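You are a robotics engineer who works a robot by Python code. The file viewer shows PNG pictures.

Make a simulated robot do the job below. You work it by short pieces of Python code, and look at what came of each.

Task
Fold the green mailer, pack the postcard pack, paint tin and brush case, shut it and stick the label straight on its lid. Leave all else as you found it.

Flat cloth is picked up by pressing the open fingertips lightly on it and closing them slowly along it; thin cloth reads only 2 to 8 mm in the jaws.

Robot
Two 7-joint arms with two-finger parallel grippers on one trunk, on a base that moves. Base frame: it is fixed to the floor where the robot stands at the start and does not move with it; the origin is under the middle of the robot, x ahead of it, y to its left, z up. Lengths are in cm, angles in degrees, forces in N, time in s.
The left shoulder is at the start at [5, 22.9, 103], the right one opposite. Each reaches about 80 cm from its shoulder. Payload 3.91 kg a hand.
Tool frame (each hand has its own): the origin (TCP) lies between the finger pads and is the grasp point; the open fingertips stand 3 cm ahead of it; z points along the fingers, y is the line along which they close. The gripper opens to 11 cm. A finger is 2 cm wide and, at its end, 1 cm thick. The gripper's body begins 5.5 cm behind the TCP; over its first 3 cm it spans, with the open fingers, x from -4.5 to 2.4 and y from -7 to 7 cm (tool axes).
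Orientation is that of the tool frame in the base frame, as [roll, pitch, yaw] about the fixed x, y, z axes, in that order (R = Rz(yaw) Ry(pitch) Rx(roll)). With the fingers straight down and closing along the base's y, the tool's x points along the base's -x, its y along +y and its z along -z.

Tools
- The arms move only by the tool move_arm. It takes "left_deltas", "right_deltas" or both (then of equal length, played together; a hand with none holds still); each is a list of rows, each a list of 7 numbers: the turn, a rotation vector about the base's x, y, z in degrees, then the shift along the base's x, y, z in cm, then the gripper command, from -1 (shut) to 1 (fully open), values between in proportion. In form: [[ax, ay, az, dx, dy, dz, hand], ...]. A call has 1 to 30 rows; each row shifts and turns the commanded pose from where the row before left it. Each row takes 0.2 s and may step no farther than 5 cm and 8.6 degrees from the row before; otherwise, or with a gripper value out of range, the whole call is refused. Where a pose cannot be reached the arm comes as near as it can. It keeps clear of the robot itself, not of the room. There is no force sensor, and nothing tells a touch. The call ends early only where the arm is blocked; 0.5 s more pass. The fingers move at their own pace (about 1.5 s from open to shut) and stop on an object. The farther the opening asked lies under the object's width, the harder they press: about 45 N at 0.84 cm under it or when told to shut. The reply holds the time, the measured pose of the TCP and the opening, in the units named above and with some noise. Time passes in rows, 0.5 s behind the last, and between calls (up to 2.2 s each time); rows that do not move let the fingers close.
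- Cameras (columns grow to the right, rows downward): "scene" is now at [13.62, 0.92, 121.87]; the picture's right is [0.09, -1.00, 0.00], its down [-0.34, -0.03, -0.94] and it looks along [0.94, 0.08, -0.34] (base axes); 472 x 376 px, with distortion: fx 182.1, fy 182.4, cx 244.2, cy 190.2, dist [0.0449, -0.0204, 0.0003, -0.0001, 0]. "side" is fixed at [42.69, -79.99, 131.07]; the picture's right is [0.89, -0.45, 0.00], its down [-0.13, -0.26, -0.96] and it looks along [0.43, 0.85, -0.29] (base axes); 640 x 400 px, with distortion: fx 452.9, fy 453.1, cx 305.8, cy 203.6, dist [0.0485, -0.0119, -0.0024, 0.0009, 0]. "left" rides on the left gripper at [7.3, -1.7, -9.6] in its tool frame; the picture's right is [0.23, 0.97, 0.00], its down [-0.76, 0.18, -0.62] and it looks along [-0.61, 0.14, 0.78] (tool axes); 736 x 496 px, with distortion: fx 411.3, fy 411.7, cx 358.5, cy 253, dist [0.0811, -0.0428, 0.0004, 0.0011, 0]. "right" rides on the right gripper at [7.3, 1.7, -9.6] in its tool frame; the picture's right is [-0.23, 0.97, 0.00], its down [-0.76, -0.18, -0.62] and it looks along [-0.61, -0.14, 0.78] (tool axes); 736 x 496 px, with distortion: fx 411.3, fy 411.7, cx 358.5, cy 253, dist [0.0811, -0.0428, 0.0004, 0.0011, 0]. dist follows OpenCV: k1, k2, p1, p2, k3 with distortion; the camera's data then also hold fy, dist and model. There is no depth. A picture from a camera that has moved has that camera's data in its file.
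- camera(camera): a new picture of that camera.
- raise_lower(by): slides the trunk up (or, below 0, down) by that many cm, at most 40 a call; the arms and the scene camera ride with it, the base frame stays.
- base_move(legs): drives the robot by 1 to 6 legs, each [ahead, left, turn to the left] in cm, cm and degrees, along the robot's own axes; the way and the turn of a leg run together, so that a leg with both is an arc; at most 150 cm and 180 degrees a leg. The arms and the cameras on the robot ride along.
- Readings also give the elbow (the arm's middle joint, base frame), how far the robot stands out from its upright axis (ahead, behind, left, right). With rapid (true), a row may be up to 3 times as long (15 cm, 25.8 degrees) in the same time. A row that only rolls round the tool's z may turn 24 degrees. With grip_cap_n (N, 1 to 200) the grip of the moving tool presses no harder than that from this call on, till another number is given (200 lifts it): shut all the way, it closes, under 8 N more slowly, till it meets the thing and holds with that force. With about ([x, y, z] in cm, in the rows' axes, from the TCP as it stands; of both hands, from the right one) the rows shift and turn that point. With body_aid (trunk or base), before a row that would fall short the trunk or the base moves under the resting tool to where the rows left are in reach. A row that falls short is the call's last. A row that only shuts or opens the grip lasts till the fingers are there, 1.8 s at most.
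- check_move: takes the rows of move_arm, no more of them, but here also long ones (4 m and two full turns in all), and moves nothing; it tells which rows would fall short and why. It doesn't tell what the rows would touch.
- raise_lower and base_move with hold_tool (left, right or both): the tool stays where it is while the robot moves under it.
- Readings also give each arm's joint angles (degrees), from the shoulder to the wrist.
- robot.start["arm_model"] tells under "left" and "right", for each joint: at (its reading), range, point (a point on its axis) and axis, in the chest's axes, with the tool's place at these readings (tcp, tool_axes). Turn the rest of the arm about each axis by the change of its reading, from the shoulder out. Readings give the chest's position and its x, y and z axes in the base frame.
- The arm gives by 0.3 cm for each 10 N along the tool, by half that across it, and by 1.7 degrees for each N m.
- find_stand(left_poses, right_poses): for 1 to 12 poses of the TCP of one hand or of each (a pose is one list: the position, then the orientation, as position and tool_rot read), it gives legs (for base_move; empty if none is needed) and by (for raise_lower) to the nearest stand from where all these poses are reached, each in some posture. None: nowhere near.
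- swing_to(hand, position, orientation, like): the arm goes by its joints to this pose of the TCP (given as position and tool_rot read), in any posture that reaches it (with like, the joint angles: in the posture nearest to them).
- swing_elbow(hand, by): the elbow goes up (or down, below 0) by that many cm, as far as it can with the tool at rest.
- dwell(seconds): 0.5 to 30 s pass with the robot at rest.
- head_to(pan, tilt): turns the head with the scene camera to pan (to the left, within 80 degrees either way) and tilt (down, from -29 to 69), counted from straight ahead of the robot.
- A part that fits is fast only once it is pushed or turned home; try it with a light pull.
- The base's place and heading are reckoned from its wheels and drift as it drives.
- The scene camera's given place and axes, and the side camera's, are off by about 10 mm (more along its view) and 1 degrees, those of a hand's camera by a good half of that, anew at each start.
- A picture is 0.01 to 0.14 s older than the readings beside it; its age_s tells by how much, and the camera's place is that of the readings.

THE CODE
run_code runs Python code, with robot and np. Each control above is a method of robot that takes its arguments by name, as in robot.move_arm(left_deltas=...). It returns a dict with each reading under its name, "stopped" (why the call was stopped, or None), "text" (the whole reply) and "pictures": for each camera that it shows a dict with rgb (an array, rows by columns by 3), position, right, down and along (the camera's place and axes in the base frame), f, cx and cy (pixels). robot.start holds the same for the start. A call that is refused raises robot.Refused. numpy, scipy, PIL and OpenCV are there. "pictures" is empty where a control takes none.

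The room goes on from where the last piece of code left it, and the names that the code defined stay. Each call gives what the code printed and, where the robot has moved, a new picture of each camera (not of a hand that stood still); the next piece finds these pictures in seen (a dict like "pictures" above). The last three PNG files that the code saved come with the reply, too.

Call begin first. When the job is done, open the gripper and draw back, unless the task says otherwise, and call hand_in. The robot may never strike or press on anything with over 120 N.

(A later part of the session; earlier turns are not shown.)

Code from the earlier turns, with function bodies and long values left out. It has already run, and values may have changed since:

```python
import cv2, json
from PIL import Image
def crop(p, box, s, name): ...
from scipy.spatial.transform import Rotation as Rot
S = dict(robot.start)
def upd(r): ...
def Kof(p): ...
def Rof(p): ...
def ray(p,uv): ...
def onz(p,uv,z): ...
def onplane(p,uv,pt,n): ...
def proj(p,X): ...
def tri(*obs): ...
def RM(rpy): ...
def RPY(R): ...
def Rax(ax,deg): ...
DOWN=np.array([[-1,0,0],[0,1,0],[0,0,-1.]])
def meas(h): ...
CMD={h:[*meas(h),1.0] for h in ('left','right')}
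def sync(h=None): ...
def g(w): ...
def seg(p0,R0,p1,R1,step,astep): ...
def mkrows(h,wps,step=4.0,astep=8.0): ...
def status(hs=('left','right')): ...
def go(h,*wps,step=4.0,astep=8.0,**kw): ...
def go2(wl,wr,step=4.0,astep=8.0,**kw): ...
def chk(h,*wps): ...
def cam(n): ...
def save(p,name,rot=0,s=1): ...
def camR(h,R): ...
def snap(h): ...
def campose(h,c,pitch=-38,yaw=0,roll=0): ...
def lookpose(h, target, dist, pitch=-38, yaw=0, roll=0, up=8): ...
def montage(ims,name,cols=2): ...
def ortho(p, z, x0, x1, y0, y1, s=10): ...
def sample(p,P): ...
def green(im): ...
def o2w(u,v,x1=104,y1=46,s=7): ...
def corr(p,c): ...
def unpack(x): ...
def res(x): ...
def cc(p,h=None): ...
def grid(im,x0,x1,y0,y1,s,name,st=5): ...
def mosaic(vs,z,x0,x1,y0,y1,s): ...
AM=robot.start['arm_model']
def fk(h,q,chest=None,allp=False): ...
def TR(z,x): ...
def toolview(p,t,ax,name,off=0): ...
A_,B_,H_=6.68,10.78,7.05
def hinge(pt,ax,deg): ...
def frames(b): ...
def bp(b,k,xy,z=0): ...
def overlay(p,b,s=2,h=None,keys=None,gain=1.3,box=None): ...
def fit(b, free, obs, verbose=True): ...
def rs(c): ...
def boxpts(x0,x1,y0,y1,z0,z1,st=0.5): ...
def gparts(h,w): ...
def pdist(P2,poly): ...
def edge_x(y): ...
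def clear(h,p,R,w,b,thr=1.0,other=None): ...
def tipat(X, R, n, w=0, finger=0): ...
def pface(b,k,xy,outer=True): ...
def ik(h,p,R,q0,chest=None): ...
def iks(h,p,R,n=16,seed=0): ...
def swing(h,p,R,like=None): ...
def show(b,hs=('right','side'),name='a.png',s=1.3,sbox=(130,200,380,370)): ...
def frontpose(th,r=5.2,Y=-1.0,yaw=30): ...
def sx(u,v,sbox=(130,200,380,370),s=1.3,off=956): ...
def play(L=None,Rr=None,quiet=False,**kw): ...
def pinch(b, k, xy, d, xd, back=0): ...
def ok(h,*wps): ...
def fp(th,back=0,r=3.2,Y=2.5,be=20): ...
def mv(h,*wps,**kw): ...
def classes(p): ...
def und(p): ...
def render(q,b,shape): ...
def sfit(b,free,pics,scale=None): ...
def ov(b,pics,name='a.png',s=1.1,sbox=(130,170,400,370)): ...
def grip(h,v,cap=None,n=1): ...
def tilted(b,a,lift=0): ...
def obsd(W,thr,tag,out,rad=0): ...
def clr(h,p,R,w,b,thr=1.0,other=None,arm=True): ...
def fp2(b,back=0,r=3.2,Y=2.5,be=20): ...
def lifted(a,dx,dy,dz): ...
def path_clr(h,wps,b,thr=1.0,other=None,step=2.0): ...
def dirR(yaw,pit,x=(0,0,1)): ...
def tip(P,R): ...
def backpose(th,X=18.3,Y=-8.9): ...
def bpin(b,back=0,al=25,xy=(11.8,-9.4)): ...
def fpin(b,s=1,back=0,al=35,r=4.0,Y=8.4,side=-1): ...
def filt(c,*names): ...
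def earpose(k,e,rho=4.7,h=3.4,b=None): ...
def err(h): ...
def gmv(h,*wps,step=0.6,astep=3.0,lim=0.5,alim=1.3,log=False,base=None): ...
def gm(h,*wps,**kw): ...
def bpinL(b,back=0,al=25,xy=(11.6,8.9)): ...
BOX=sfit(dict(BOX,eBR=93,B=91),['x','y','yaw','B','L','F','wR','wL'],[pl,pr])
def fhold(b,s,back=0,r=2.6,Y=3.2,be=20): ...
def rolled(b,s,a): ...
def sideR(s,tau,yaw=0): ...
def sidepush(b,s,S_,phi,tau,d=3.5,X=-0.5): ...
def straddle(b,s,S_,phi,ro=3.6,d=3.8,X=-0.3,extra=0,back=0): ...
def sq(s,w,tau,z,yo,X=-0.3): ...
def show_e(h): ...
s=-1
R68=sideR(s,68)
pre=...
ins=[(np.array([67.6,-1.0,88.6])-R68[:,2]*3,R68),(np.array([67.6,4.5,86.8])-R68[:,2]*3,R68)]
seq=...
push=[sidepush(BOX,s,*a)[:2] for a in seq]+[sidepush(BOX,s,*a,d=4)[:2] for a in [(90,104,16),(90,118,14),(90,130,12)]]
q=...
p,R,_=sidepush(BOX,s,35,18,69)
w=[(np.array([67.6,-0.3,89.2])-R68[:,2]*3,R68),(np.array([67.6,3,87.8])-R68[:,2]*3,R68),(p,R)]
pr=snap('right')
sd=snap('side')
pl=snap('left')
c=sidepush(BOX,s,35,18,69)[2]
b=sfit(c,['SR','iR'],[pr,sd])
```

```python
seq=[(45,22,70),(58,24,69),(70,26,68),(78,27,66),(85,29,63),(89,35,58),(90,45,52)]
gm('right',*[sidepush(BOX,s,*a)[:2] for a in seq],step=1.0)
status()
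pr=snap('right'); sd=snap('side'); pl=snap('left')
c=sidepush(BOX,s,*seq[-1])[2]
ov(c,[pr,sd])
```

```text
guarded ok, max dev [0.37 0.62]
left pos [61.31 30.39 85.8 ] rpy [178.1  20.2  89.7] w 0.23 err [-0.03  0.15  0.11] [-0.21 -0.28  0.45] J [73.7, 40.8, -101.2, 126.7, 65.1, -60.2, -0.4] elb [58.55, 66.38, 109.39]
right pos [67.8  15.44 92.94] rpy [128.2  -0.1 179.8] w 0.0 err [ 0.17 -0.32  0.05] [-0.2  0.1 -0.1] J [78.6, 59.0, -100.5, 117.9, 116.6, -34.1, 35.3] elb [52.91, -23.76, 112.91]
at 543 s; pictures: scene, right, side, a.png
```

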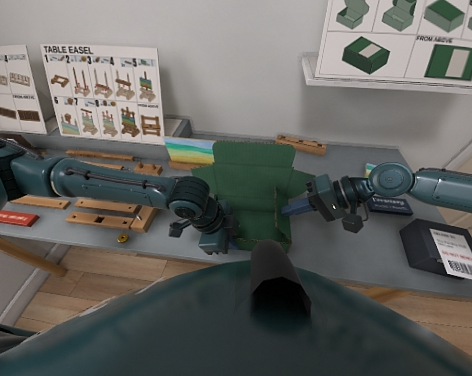

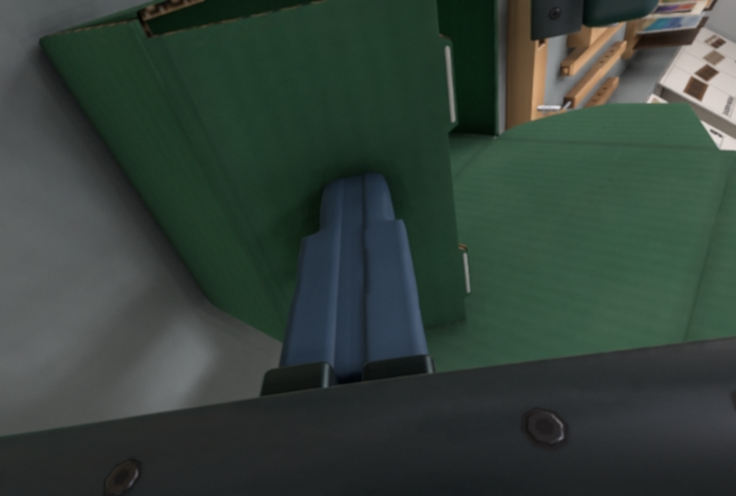

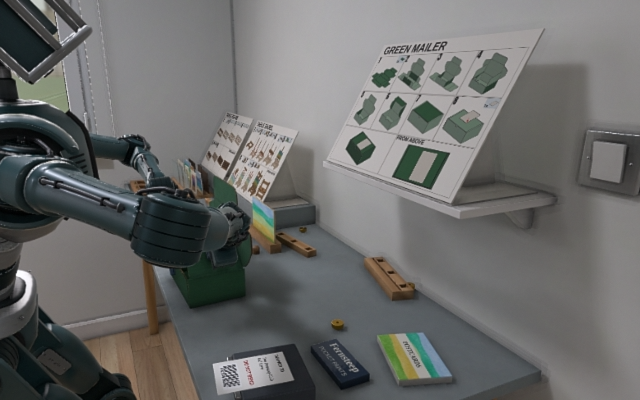

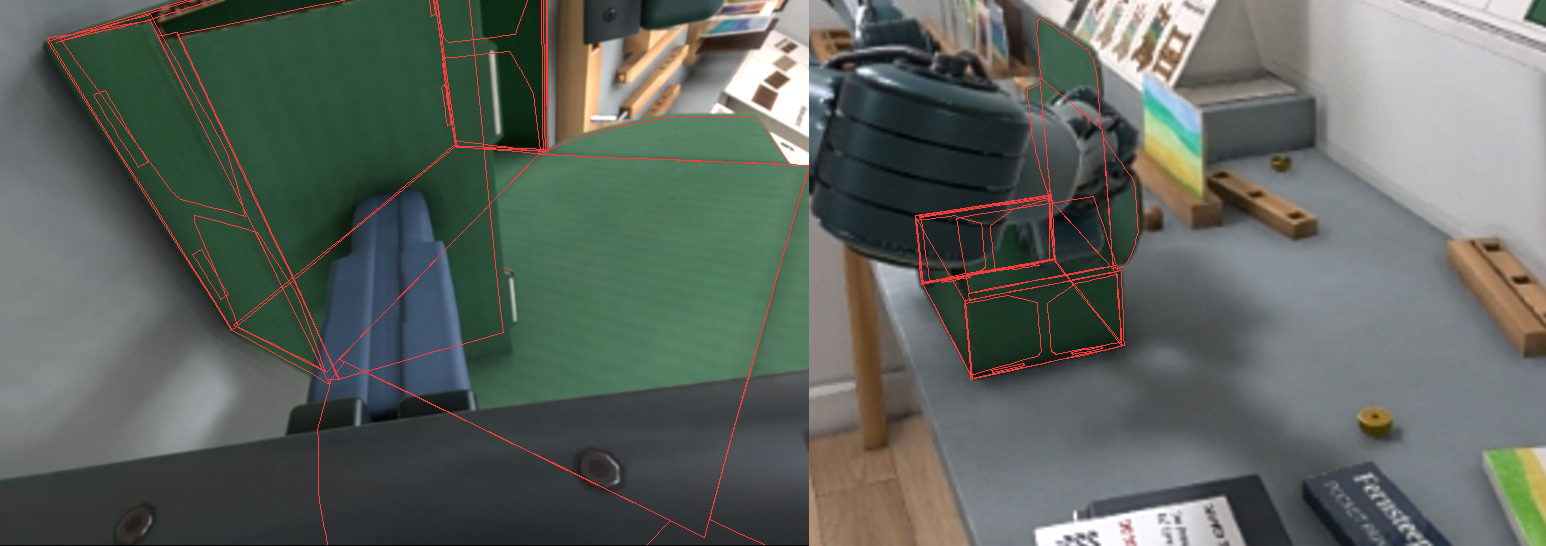

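```python
seq=[(90,58,44),(90,70,36),(90,82,28),(90,94,20)]
gm('right',*[sidepush(BOX,s,*a)[:2] for a in seq],step=0.8)
status()
pr=snap('right'); sd=snap('side')
c=sidepush(BOX,s,*seq[-1])[2]
ov(c,[pr,sd])
```

```text
guarded ok, max dev [0.48 0.46]
left pos [61.43 30.14 85.78] rpy [178.   20.1  89.4] w 0.23 err [ 0.09 -0.1   0.09] [-0.11 -0.38  0.18] J [73.0, 40.3, -101.7, 126.0, 64.2, -59.7, -0.7] elb [58.13, 66.06, 109.65]
right pos [67.74 18.93 90.98] rpy [160.2   0.4 179.9] w 0.0 err [ 0.1  -0.13  0.03] [-0.2 -0.4 -0. ] J [94.8, 36.4, -111.9, 116.7, 88.2, -51.8, 79.1] elb [61.21, -14.88, 118.75]
at 550 s; pictures: scene, right, side, a.png
```

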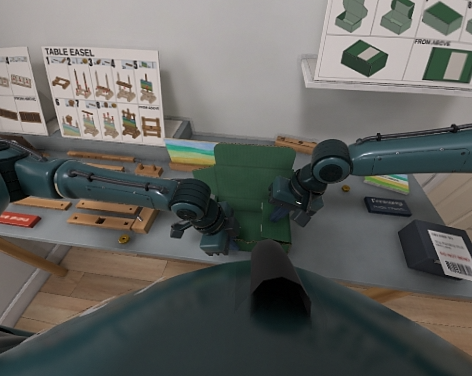

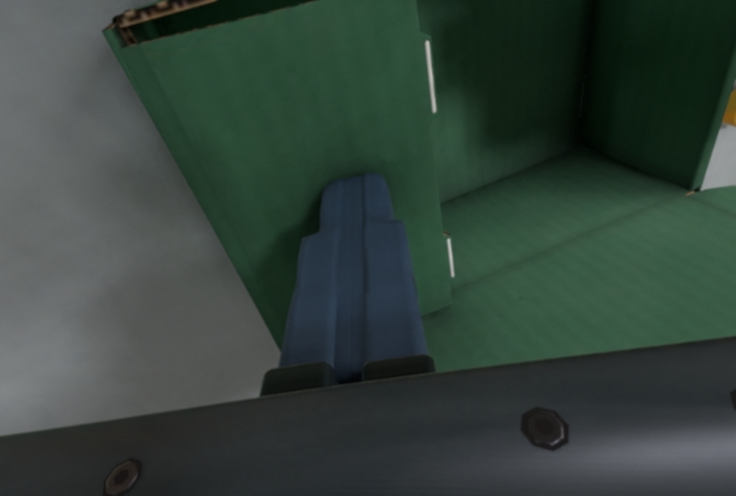

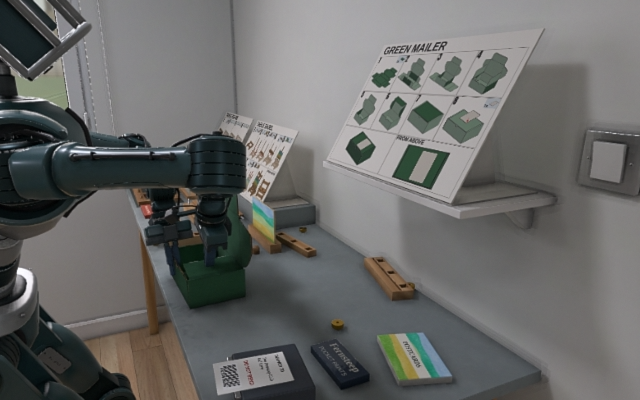

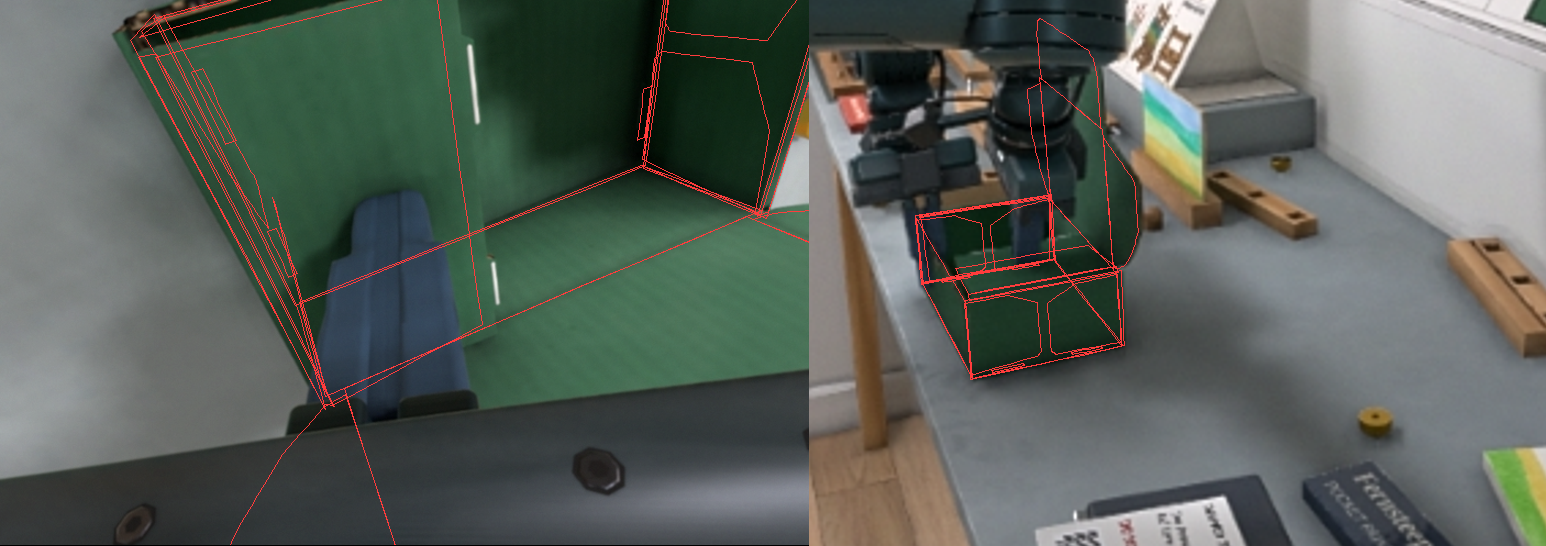

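```python
seq=[(90,104,16),(90,113,14),(90,122,13),(90,130,12)]
gm('right',*[sidepush(BOX,s,*a,d=4)[:2] for a in seq],step=0.6)
status()
pr=snap('right'); sd=snap('side')
c=sidepush(BOX,s,*seq[-1],d=4)[2]
ov(c,[pr,sd])
```

```text
guarded ok, max dev [0.35 0.58]
left pos [61.44 30.13 85.78] rpy [178.1  20.   89.3] w 0.23 err [ 0.1  -0.11  0.09] [-0.01 -0.29  0.05] J [73.1, 40.3, -101.7, 126.0, 64.3, -59.7, -0.7] elb [58.13, 66.06, 109.65]
right pos [67.74 19.24 88.45] rpy [167.9   0.  179.8] w 0.0 err [ 0.1  -0.04  0.03] [ 0.1 -0.  -0.1] J [94.0, 30.1, -114.2, 113.4, 85.5, -56.3, 83.4] elb [62.8, -12.29, 118.66]
at 554 s; pictures: scene, right, side, a.png
```

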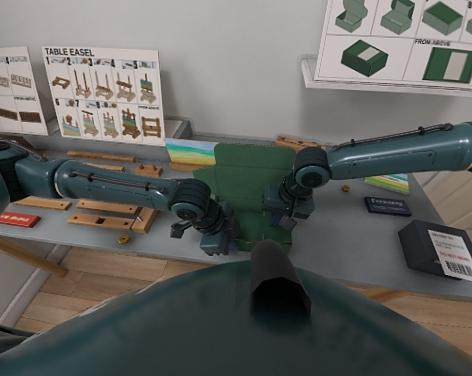

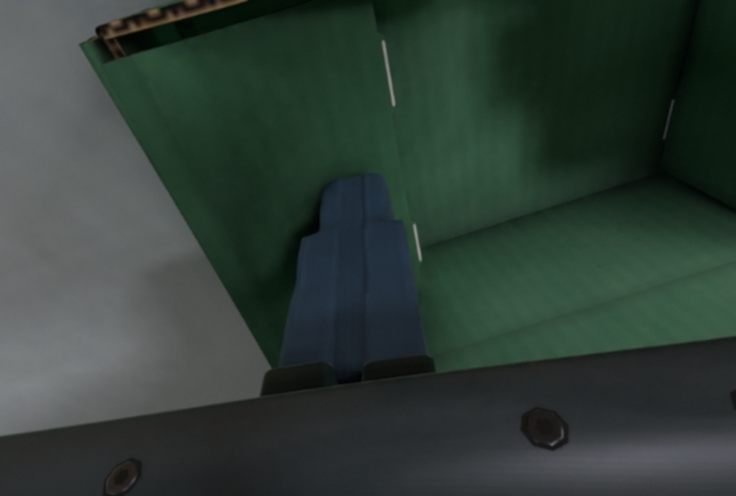

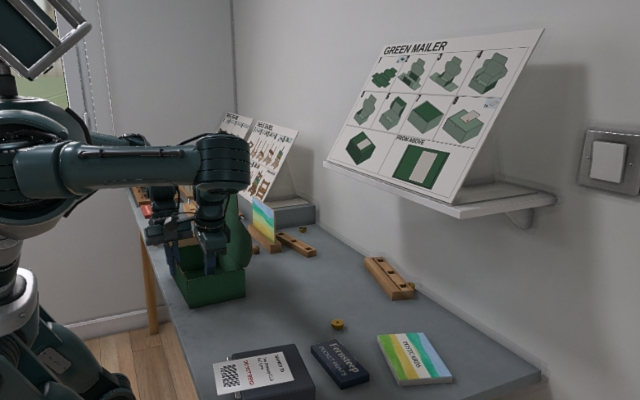

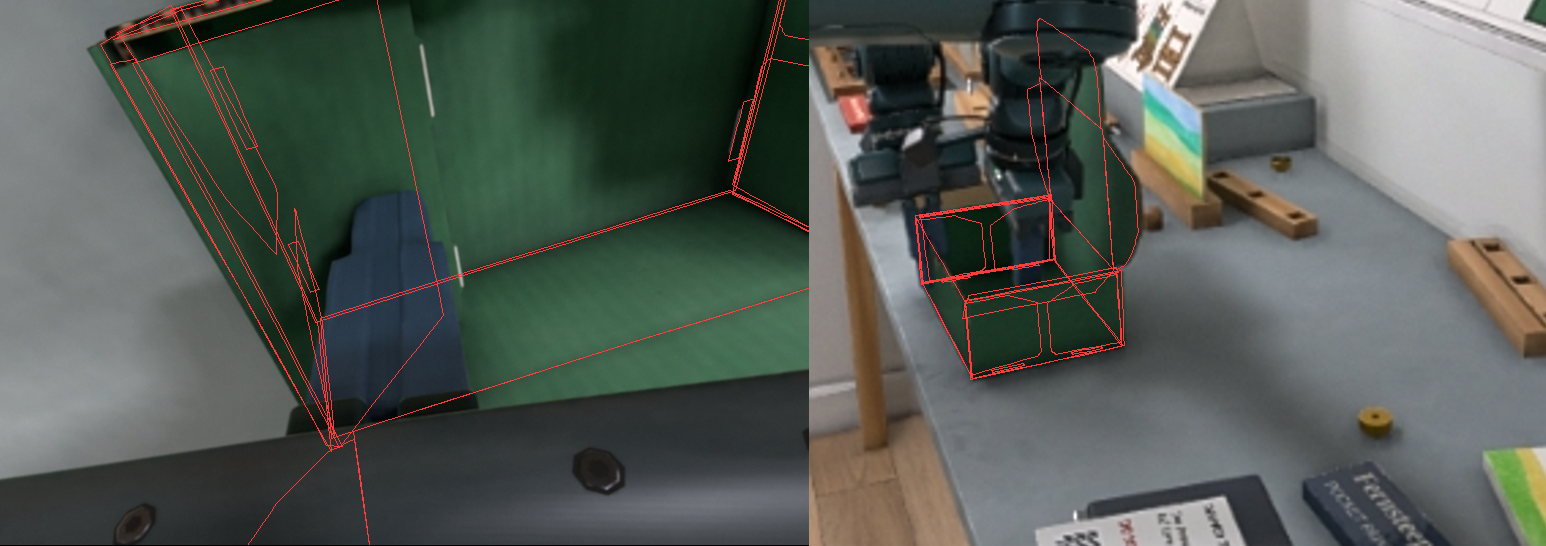

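```python
seq=[(86,118,14),(80,108,15),(72,98,17),(62,88,20),(54,80,22)]
w=[sidepush(BOX,s,*a,d=4)[:2] for a in seq]
gm('right',*w,step=1.0)
gm('right',(w[-1][0]+[0,0,3],w[-1][1]),step=1.5)
status()
pr=snap('right'); sd=snap('side')
c=dict(BOX,SR=58,tR=44,iR=44)
b=sfit(c,['SR','iR'],[pr,sd])
ov(b,[pr,sd])
```

```text
guarded ok, max dev [0.36 0.58]
guarded ok, max dev [0.28 0.36]
left pos [61.35 30.26 85.87] rpy [178.1  20.2  89.2] w 0.23 err [0.01 0.02 0.18] [-0.21 -0.28 -0.05] J [73.5, 40.4, -101.4, 126.3, 65.0, -60.0, -0.9] elb [58.65, 65.97, 109.63]
right pos [67.76 11.57 95.08] rpy [158.3   0.  180. ] w 0.0 err [ 0.14 -0.1  -0.02] [-0.3  0.   0.1] J [101.1, 52.6, -111.7, 121.9, 98.5, -55.6, 64.4] elb [55.0, -21.58, 120.55]
{'SR': 62.82, 'iR': 59.65} cost 6.1
at 564 s; pictures: scene, right, side, a.png
```

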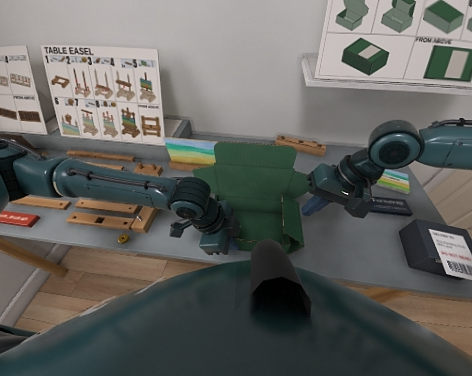

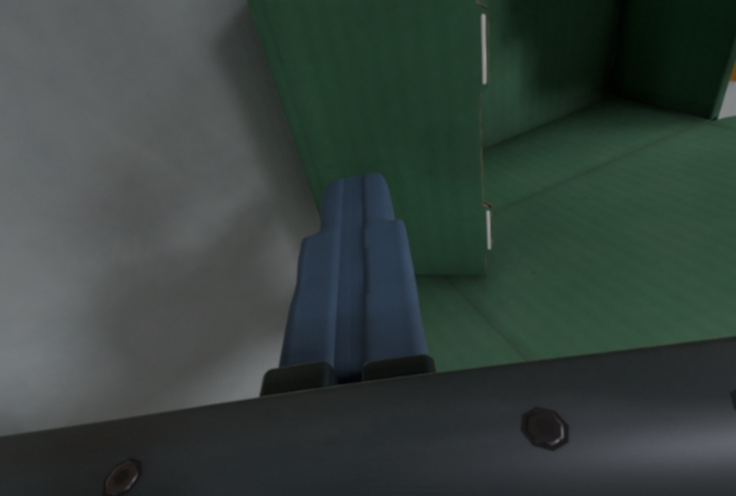

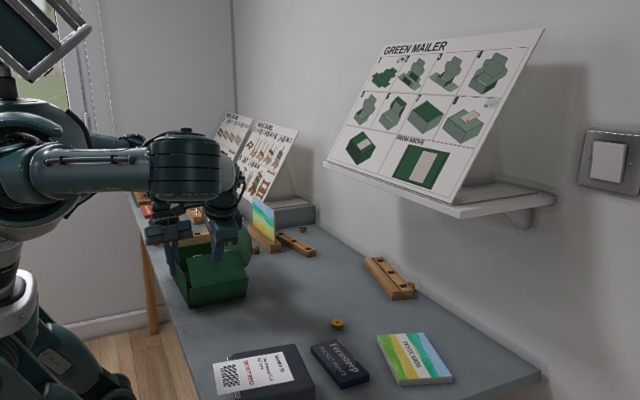

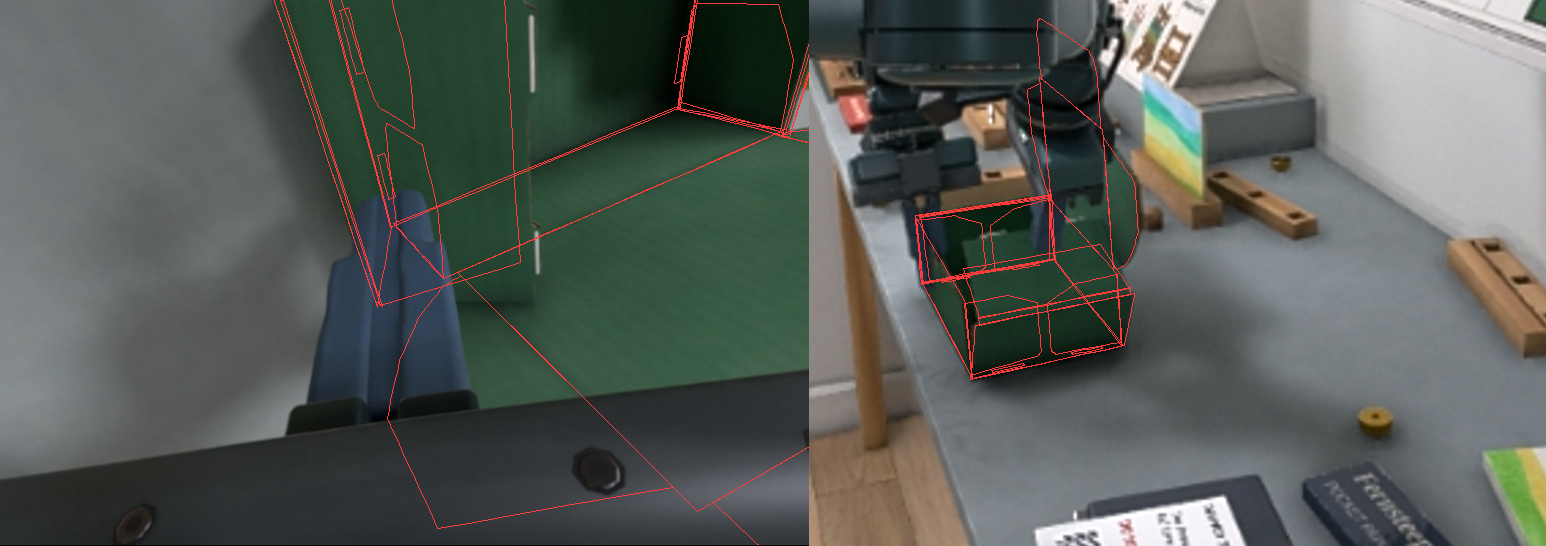

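```python
q=cc(pr)
for ph in (70,76,82,88):
    c=dict(BOX,SR=62,tR=ph/2,iR=ph/2)
    print(ph,[proj(q,bp(c,'iR',xy)).round().tolist() for xy in [(-3.3,-25.7),(3.3,-25.7),(6.07,-25.55)]],proj(cc(sd),bp(c,'iR',(-6.07,-25.55))).round())
print('seen (484,48),(489,228),(485,275)')
c=dict(BOX,SR=62,tR=39,iR=39)
ov(c,[pr,sd])
for a in [(60,80),(66,86),(74,92),(82,98),(88,106),(90,116),(90,130),(90,150)]:
    p,R,gg,c,w=straddle(BOX,s,*a,extra=.3); print(a,p.round(1),round(w,1),clr('right',p,R,w+.3,c,1.0,other=(*meas('left'),.3)))
```

```text
70 [[[465.0, 79.0]], [[475.0, 248.0]], [[475.0, 296.0]]] [[187. 257.]]
76 [[[471.0, 70.0]], [[479.0, 236.0]], [[478.0, 285.0]]] [[187. 258.]]
82 [[[473.0, 62.0]], [[481.0, 226.0]], [[480.0, 273.0]]] [[186. 260.]]
88 [[[474.0, 55.0]], [[480.0, 215.0]], [[480.0, 263.0]]] [[186. 262.]]
seen (484,48),(489,228),(485,275)
(60, 80) [67.8 11.  87. ] 6.5 {'f+:iR': 0.18, 'f-:SR': 0.1, 'hands': 13.9}
(66, 86) [67.8 11.9 87.4] 6.2 {'f+:iR': 0.18, 'f-:SR': 0.11, 'hands': 12.6}
(74, 92) [67.8 13.  87.7] 6.0 {'f+:iR': 0.19, 'f-:SR': 0.12, 'hands': 11.2}
(82, 98) [67.8 14.2 87.9] 5.7 {'f+:iR': 0.2, 'f-:SR': 0.12, 'hands': 10.2}
(88, 106) [67.8 15.2 87.8] 5.3 {'f+:iR': 0.2, 'f-:eFR': 0.98, 'f-:SR': 0.13, 'hands': 10.0}
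(90, 116) [67.8 15.6 87.6] 4.8 {'f+:iR': 0.21, 'f-:eFR': 0.87, 'f-:SR': 0.14, 'hands': 9.7}
(90, 130) [67.8 15.7 87.4] 4.0 {'f+:iR': 0.21, 'f-:eFR': 0.88, 'f-:SR': 0.15, 'hands': 9.7}
(90, 150) [67.8 15.7 87.1] 2.8 {'f+:iR': 0.21, 'f-:eFR': 0.9, 'f-:SR': 0.17, 'hands': 8.6}
at 564 s; pictures: a.png
```

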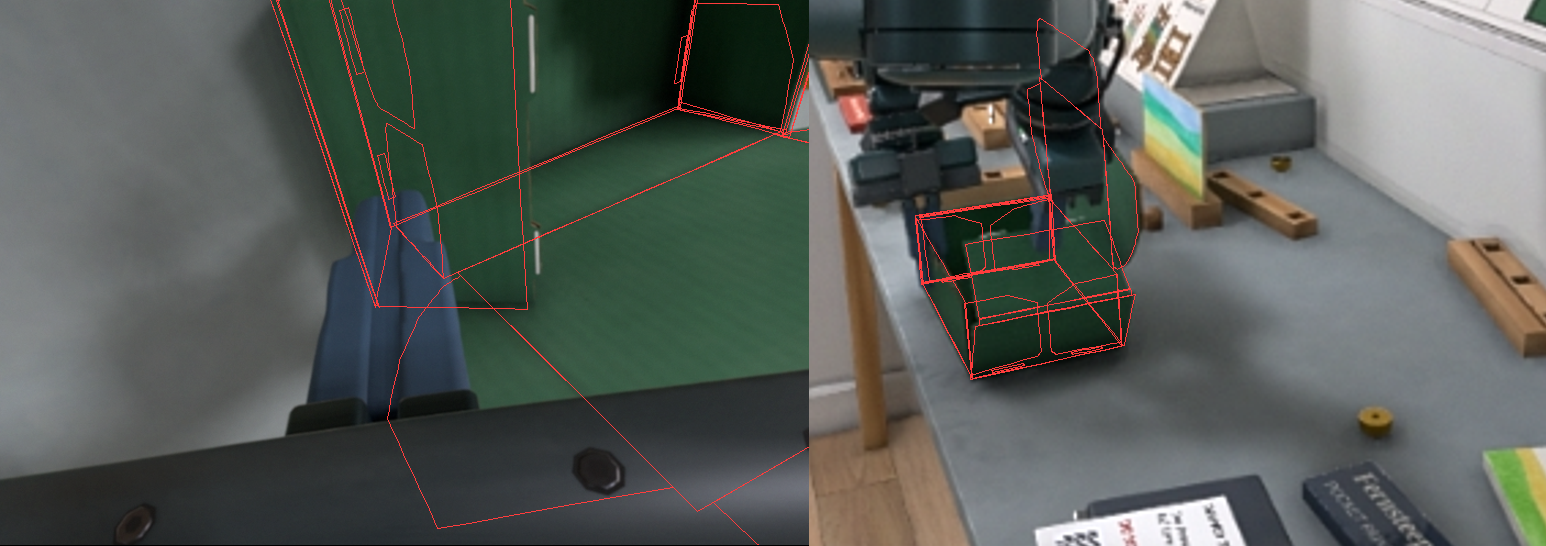

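```python
c=dict(BOX,SR=62,tR=39,iR=39)
p,R,gg,_,w=straddle(BOX,s,62,78,extra=1.6); print(p,RPY(R),w)
pb=straddle(BOX,s,62,78,extra=1.6,back=4)[0]
Rm=sideR(s,50)
W=[([67.7,7,96],sideR(s,35),gg),([67.7,5,92.5],sideR(s,60),gg),(pb+[0,0,1],R,gg),(pb,R,gg),(p,R,gg)]
path_clr('right',W,c,2.0)
print(ok('right',*W,*[straddle(BOX,s,*a,extra=.3)[:2] for a in [(66,84),(74,92),(82,98),(88,106),(90,116),(90,130),(90,150)]]))
q=np.array(S['right_joint angles']); p_,R_,_=CMD['right']
for w_ in W:
    rv,d,n=seg(p_,R_,np.array(w_[0],float),w_[1],2,6)
    for i in range(1,n+1): q,e=ik('right',p_+d*i/n,Rot.from_rotvec(rv*i/n,degrees=True).as_matrix()@R_,q)
    p_,R_=np.array(w_[0],float),w_[1]; print(p_.round(1),q.round(),round(e,2),fk('right',q,allp=True)[2][3].round())
```

```text
[67.82 11.15 87.17] [101.    0.  179.9] 6.547067510616889
right {'body:disp': (0.81, 3), 'arm:disp': (1.9, 3), 'f-:table': (1.46, 4), 'f+:iR': (0.59, 4), 'f-:SR': (0.51, 4)}
True
[67.7  7.  96. ] [  97.   68. -109.  121.  112.  -52.   42.] 0.0 [ 49. -26. 118.]
[67.7  5.  92.5] [  76.   74. -102.  110.  146.  -46.   -3.] 0.0 [ 45. -27. 114.]
[67.8  7.2 88.9] [ 46.  66. -80.  98. 164. -52. -26.] 0.0 [ 46. -26. 107.]
[67.8  7.2 87.9] [ 45.  65. -80.  97. 164. -53. -28.] 0.0 [ 46. -25. 107.]
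[67.8 11.1 87.2] [ 45.  61. -81.  98. 162. -47. -26.] 0.0 [ 47. -24. 105.]
at 564 s; pictures: scene, side
```

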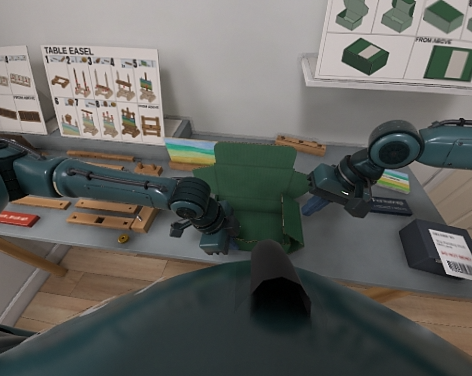

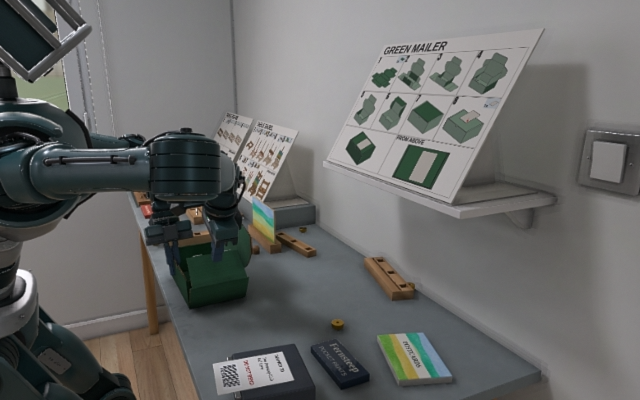

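```python
def straddle2(b,s,S_,phi,tau,d=4.2,X=-0.3,extra=0,back=0):
    k='L' if s>0 else 'R'; c=dict(b); c['S'+k]=S_; c['t'+k]=c['i'+k]=phi/2
    R=sideR(s,tau,b['yaw']); Pi=bp(c,'i'+k,(X,s*(18.63+d)),-0.205)
    P0,P1=bp(c,'S'+k,(X,s*B_),-0.205),bp(c,'S'+k,(X,s*(B_+1)),-0.205); ro=((Pi-P0)@R[:,2])/((P1-P0)@R[:,2]); Po=P0+ro*(P1-P0)
    w=abs((Pi-Po)@R[:,1]); return (Po+Pi)/2-R[:,2]*(3+back),R,g(w+extra),c,w,ro
sched=[(62,78,64),(68,84,59),(76,92,52),(84,100,44),(88,106,38),(90,116,32),(90,130,25),(90,140,20),(90,150,15)]
for a in sched:
    p,R,gg,c,w,ro=straddle2(BOX,s,*a,extra=.3); print(a,p.round(1),round(w,1),round(ro,1),clr('right',p,R,w+.3,c,1.5))
c=dict(BOX,SR=62,tR=39,iR=39)
p,R,gg,_,w,_=straddle2(BOX,s,62,78,64,extra=1.4,back=.5); pb=straddle2(BOX,s,62,78,64,extra=1.4,back=3.5)[0]
W=[([67.7,7,96],sideR(s,35),gg),([67.7,6.5,92],sideR(s,55),gg),(pb,R,gg),(p,R,gg)]
path_clr('right',W,c,2.0)
mv('right',*W[:3],grip_cap_n=15); gm('right',W[3],step=1.0)
status()
pr=snap('right'); sd=snap('side'); ov(c,[pr,sd])
```

```text
(62, 78, 64) [67.8 11.1 88.8] 5.7 5.4 {'f+:iR': 0.11, 'f-:SR': 0.17, 'f-:tR': 1.27}
(68, 84, 59) [67.8 12.3 88.7] 5.9 4.7 {'f+:iR': 0.12, 'f-:SR': 0.16}
(76, 92, 52) [67.8 13.6 88.3] 6.0 3.9 {'f+:iR': 0.14, 'f-:SR': 0.16}
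(84, 100, 44) [67.8 14.8 87.8] 6.0 3.3 {'f+:iR': 0.16, 'f-:eFR': 1.23, 'f-:SR': 0.16}
(88, 106, 38) [67.8 15.4 87.6] 5.8 3.2 {'f+:iR': 0.16, 'f-:eBR': 1.34, 'f-:eFR': 1.0, 'f-:SR': 0.17}
(90, 116, 32) [67.8 15.7 87.3] 5.3 3.1 {'f+:iR': 0.17, 'f-:eBR': 1.24, 'f-:eFR': 0.9, 'f-:SR': 0.17}
(90, 130, 25) [67.8 15.8 87. ] 4.4 3.0 {'f+:iR': 0.18, 'f-:eBR': 1.25, 'f-:eFR': 0.91, 'f-:SR': 0.18}
(90, 140, 20) [67.8 15.8 86.8] 3.7 3.1 {'f+:iR': 0.19, 'f-:eBR': 1.25, 'f-:eFR': 0.92, 'f-:SR': 0.19}
(90, 150, 15) [67.8 15.8 86.6] 3.0 3.1 {'f+:eBR': 1.36, 'f+:tR': 1.28, 'f+:iR': 0.19, 'f-:eBR': 1.25, 'f-:eFR': 0.92, 'f-:SR': 0.19, 'f-:tR': 1.28}
right {'f-:SR': (0.91, 3), 'f-:tR': (1.82, 3), 'f+:iR': (0.79, 3)}
right pos [67.79  7.87 90.16] rpy [116.4   0.  179.8] w 7.12 err [-0.03 -0.11 -0.2 ] [-0.4  0.  -0.1] J [67.7, 68.9, -98.3, 108.1, 149.6, -41.1, -8.3] elb [47.18, -26.53, 111.84]
guarded ok, max dev [0.38 0.55]
left pos [61.36 30.26 85.87] rpy [178.2  20.2  89.2] w 0.23 err [0.02 0.02 0.18] [-0.21 -0.19 -0.08] J [73.5, 40.4, -101.4, 126.3, 65.0, -60.0, -1.0] elb [58.65, 65.97, 109.63]
right pos [67.94 10.51 89.05] rpy [116.5   0.2 179.8] w 7.12 err [ 0.12 -0.17  0.01] [-0.5 -0.2 -0.1] J [63.9, 65.0, -95.6, 108.1, 146.0, -37.4, -5.3] elb [48.48, -25.6, 110.17]
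at 568 s; pictures: scene, right, side, a.png
```

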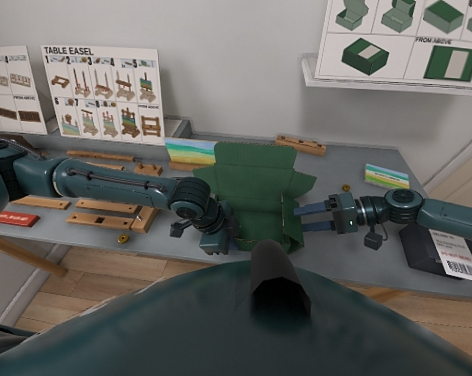

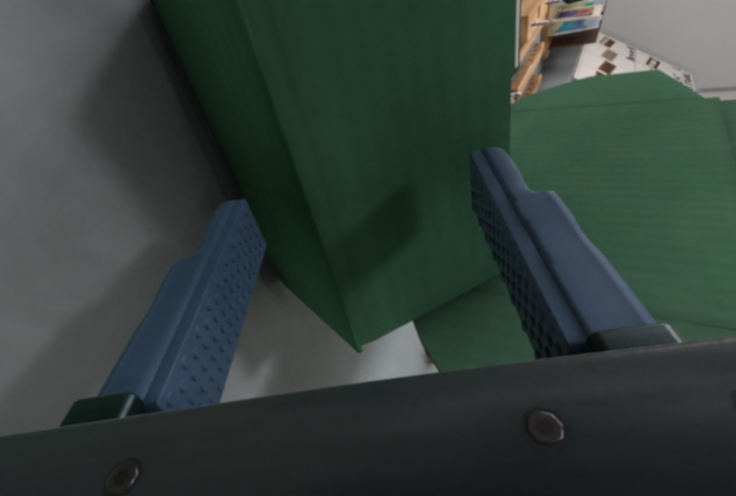

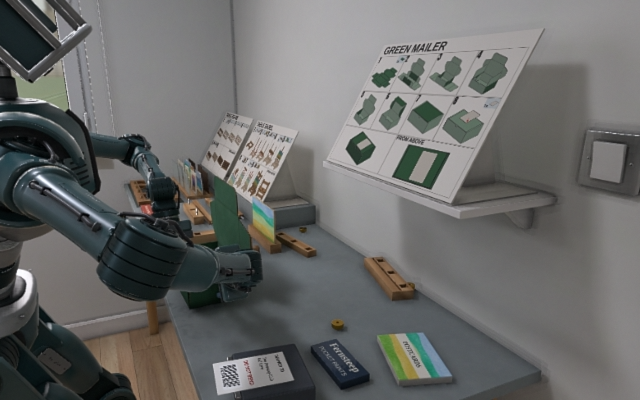

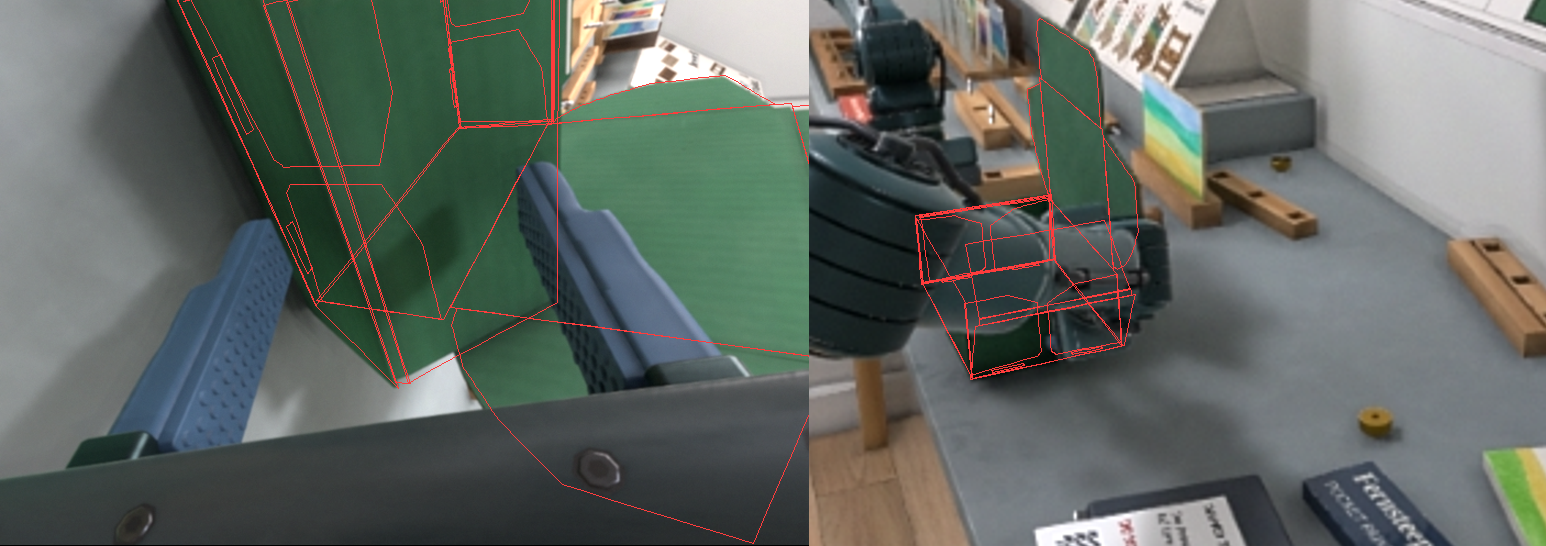

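```python
W=[straddle2(BOX,s,*a,extra=.3)[:3] for a in sched]
gm('right',*W[:7],step=0.8)
status()
pr1=snap('right')
gm('right',*W[7:],step=0.5)
status()
pr=snap('right'); 
Image.fromarray(np.concatenate([overlay(pr1,straddle2(BOX,s,*sched[6])[3],1.1),overlay(pr,straddle2(BOX,s,*sched[-1])[3],1.1)],1)).save('a.png')
```

```text
guarded ok, max dev [0.45 0.59]
left pos [61.35 30.26 85.87] rpy [178.1  20.2  89.2] w 0.23 err [0.01 0.02 0.18] [-0.21 -0.28 -0.05] J [73.9, 40.4, -101.1, 126.6, 65.4, -60.3, -0.8] elb [58.55, 66.06, 109.53]
right pos [68.02 15.6  86.96] rpy [155.    0.1 179.8] w 4.74 err [ 0.19 -0.21 -0.  ] [-0.  -0.1 -0.1] J [99.2, 40.1, -126.0, 116.0, 92.7, -36.1, 69.3] elb [59.76, -17.0, 119.31]
guarded ok, max dev [0.33 0.64]
left pos [61.36 30.13 85.8 ] rpy [178.1  20.2  89. ] w 0.23 err [ 0.02 -0.11  0.11] [-0.21 -0.28 -0.25] J [73.9, 40.4, -101.2, 126.6, 65.6, -60.3, -1.1] elb [58.55, 66.06, 109.53]
right pos [68.02 15.51 86.64] rpy [165.    0.3 179.7] w 3.34 err [ 0.19 -0.27  0.03] [-0.  -0.3 -0.2] J [101.8, 33.4, -127.3, 115.4, 89.1, -43.3, 78.3] elb [61.54, -13.81, 120.9]
at 583 s; pictures: scene, right, side, a.png
```

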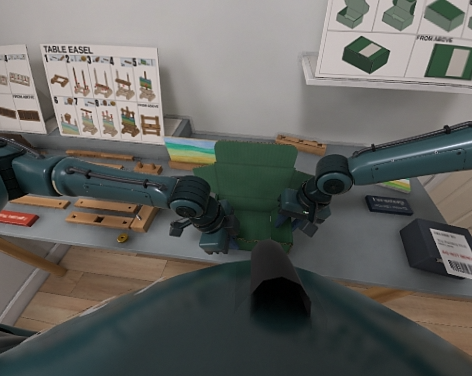

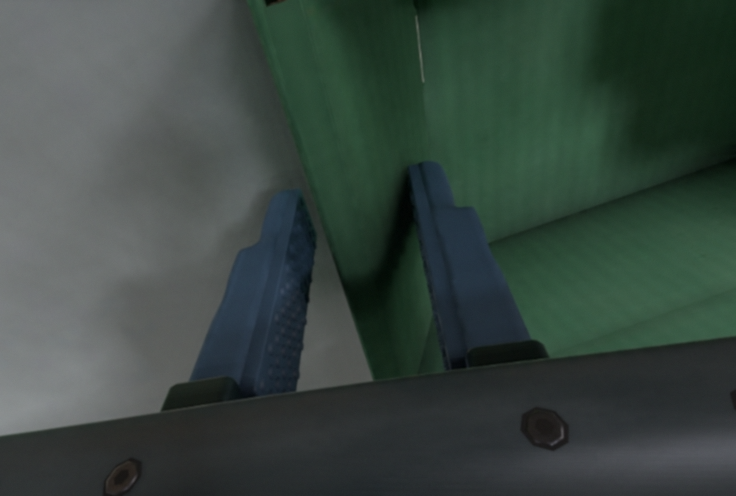

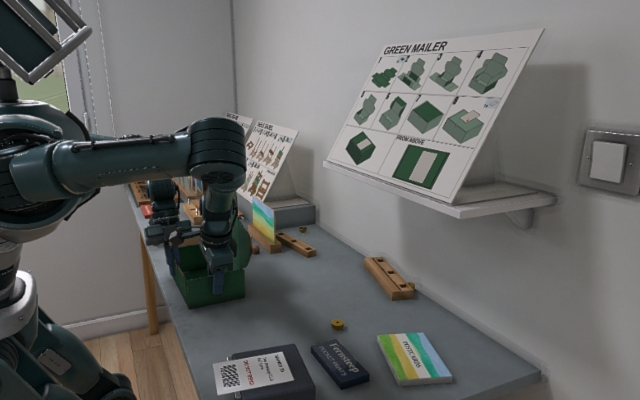

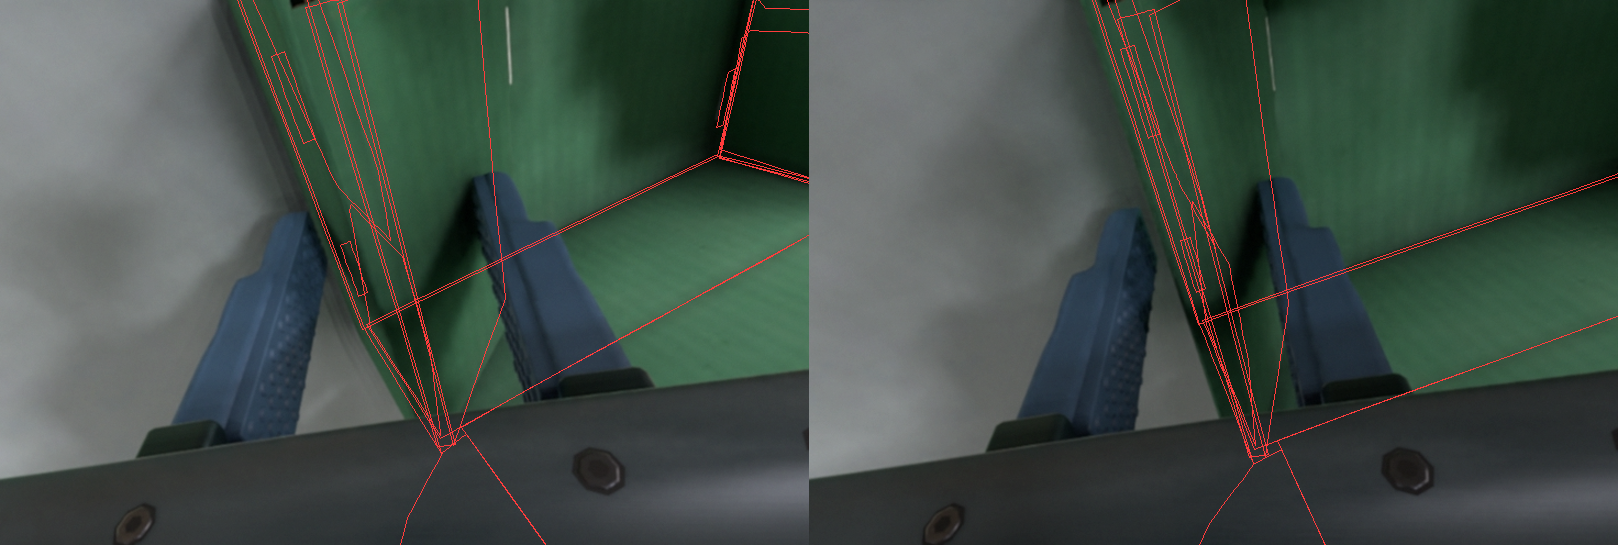

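```python
W=[]
for a,ro,d in (((90,155),2.6,4.7),((90,160),2.1,5.1),((90,164),1.8,5.4)):
    p,R,gg,c,w=straddle(BOX,s,*a,ro=ro,d=d,extra=.3); W.append((p+[-.15,.15,0],R,gg)); print(p,w,RPY(R))
gm('right',*W,step=0.5)
status()
pr=snap('right'); pl=snap('left'); ov(c,[pr,pl])
```

```text
[67.83 15.85 86.09] 2.867784392101244 [167.5   0.  179.9]
[67.83 15.86 85.58] 2.626095759339092 [170.    0.  179.9]
[67.83 15.84 85.23] 2.3575951626021046 [172.    0.  179.9]
guarded ok, max dev [0.27 0.52]
left pos [61.37 30.14 85.8 ] rpy [178.1  20.2  89. ] w 0.23 err [ 0.03 -0.1   0.11] [-0.21 -0.28 -0.25] J [74.0, 40.4, -101.1, 126.6, 65.7, -60.3, -1.1] elb [58.57, 66.09, 109.26]
right pos [67.75 15.83 85.15] rpy [172.    0.2 179.7] w 2.71 err [ 0.07 -0.16 -0.08] [-0.  -0.2 -0.2] J [100.4, 28.3, -126.9, 113.3, 86.7, -49.1, 83.3] elb [63.02, -11.75, 120.6]
at 587 s; pictures: scene, right, side, a.png
```

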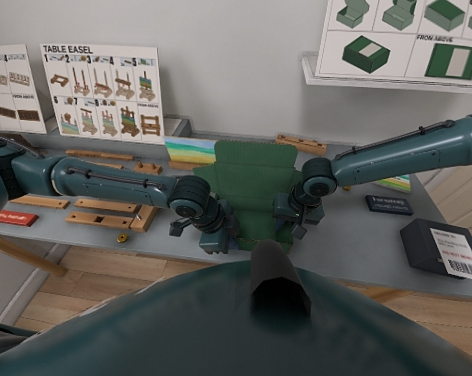

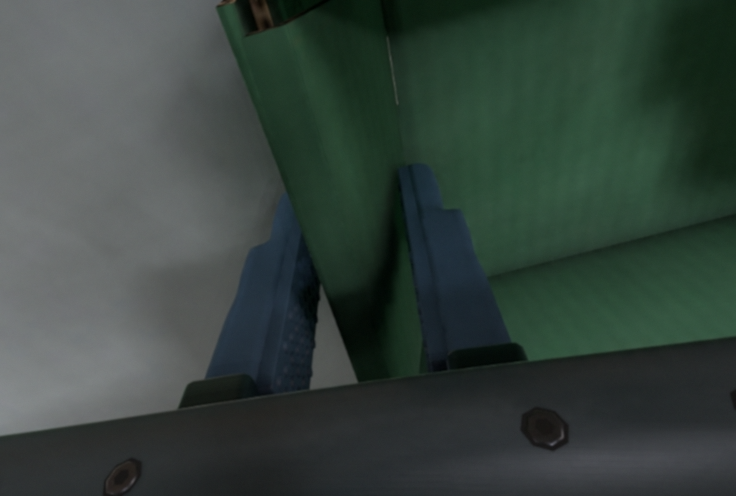

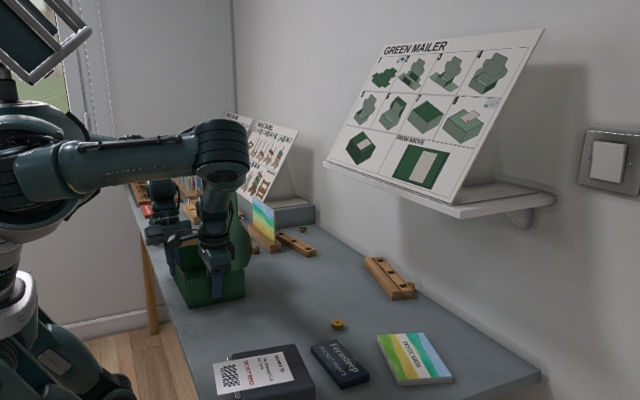

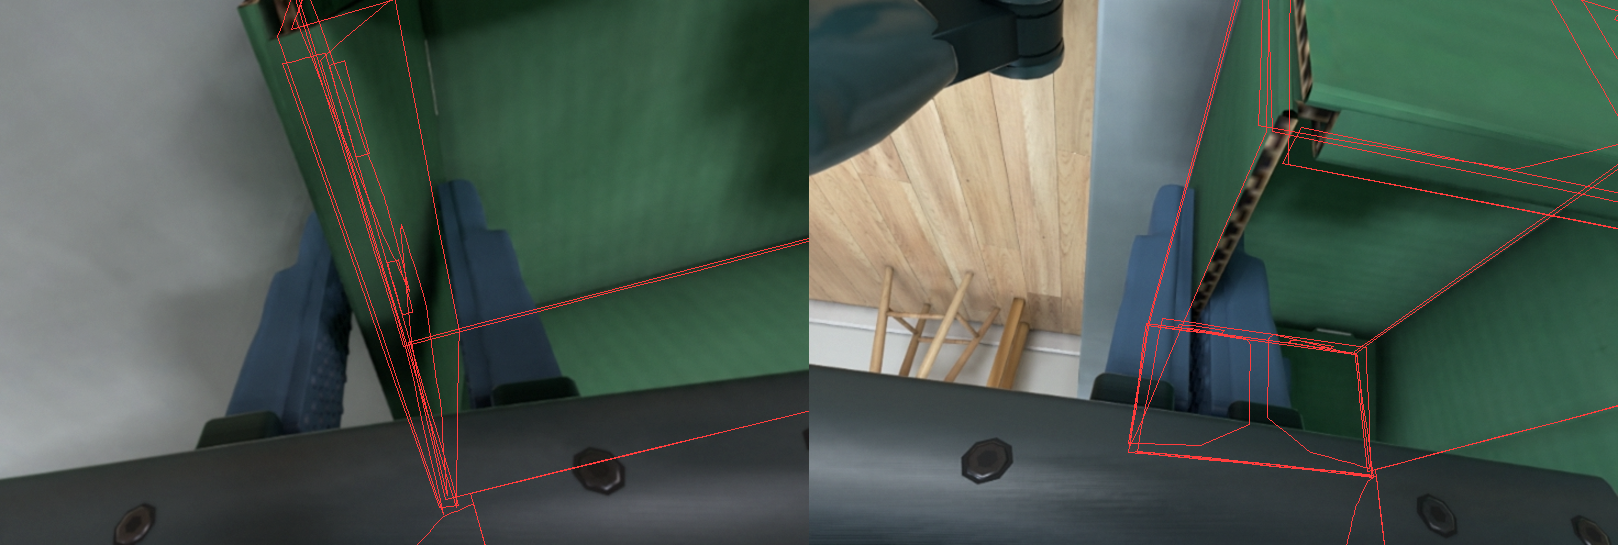

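```python
yo=14.9; z0=85.25; ims=[]
grip('right',CMD['right'][2],cap=30)
for w,dz in ((2.15,.1),(1.8,.25),(1.45,.4),(1.1,.55)):
    p,R,gg=sq(s,w,3.5,z0+dz,yo)
    gm('right',(p,R,gg),step=.4); 
    print(w,S['right_grip_width'],err('right'),err('left'))
    ims.append(snap('left')['rgb'][230:380,380:560]); pr=snap('right')
status()
Image.fromarray(cv2.resize(np.clip((np.concatenate(ims,1)/255)**.6*255,0,255).astype(np.uint8),None,fx=2.5,fy=2.5,interpolation=cv2.INTER_CUBIC)).save('a.png')
```

```text
right width 2.71
guarded ok, max dev [0.29 0.81]
2.15 2.4 (array([ 0.08, -0.04,  0.11]), array([ 0.8, -0.1, -0.1])) (array([-0.07, -0.28,  0.06]), array([-0.41, -0.28, -0.45]))
guarded ok, max dev [0.33 1.04]
1.8 2.14 (array([0.07, 0.01, 0.08]), array([ 1. , -0. , -0.3])) (array([-0.05, -0.32,  0.09]), array([-0.71, -0.27, -0.45]))
GUARD at row 0 of 1 left [ 0.15 -0.23  0.2 ] [-1.11 -0.45 -0.48]
Traceback (most recent call last):
  File "code120", line 5, in <module>
    gm('right',(p,R,gg),step=.4);
    ~~^^^^^^^^^^^^^^^^^^^^^^^^^^
  File "code70", line 5, in gm
    if not gmv(h,*wps,base=Z0,**kw): raise RuntimeError('guard')
                                     ^^^^^^^^^^^^^^^^^^^^^^^^^^^
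RuntimeError: guard
at 590 s; pictures: scene, right, side
```

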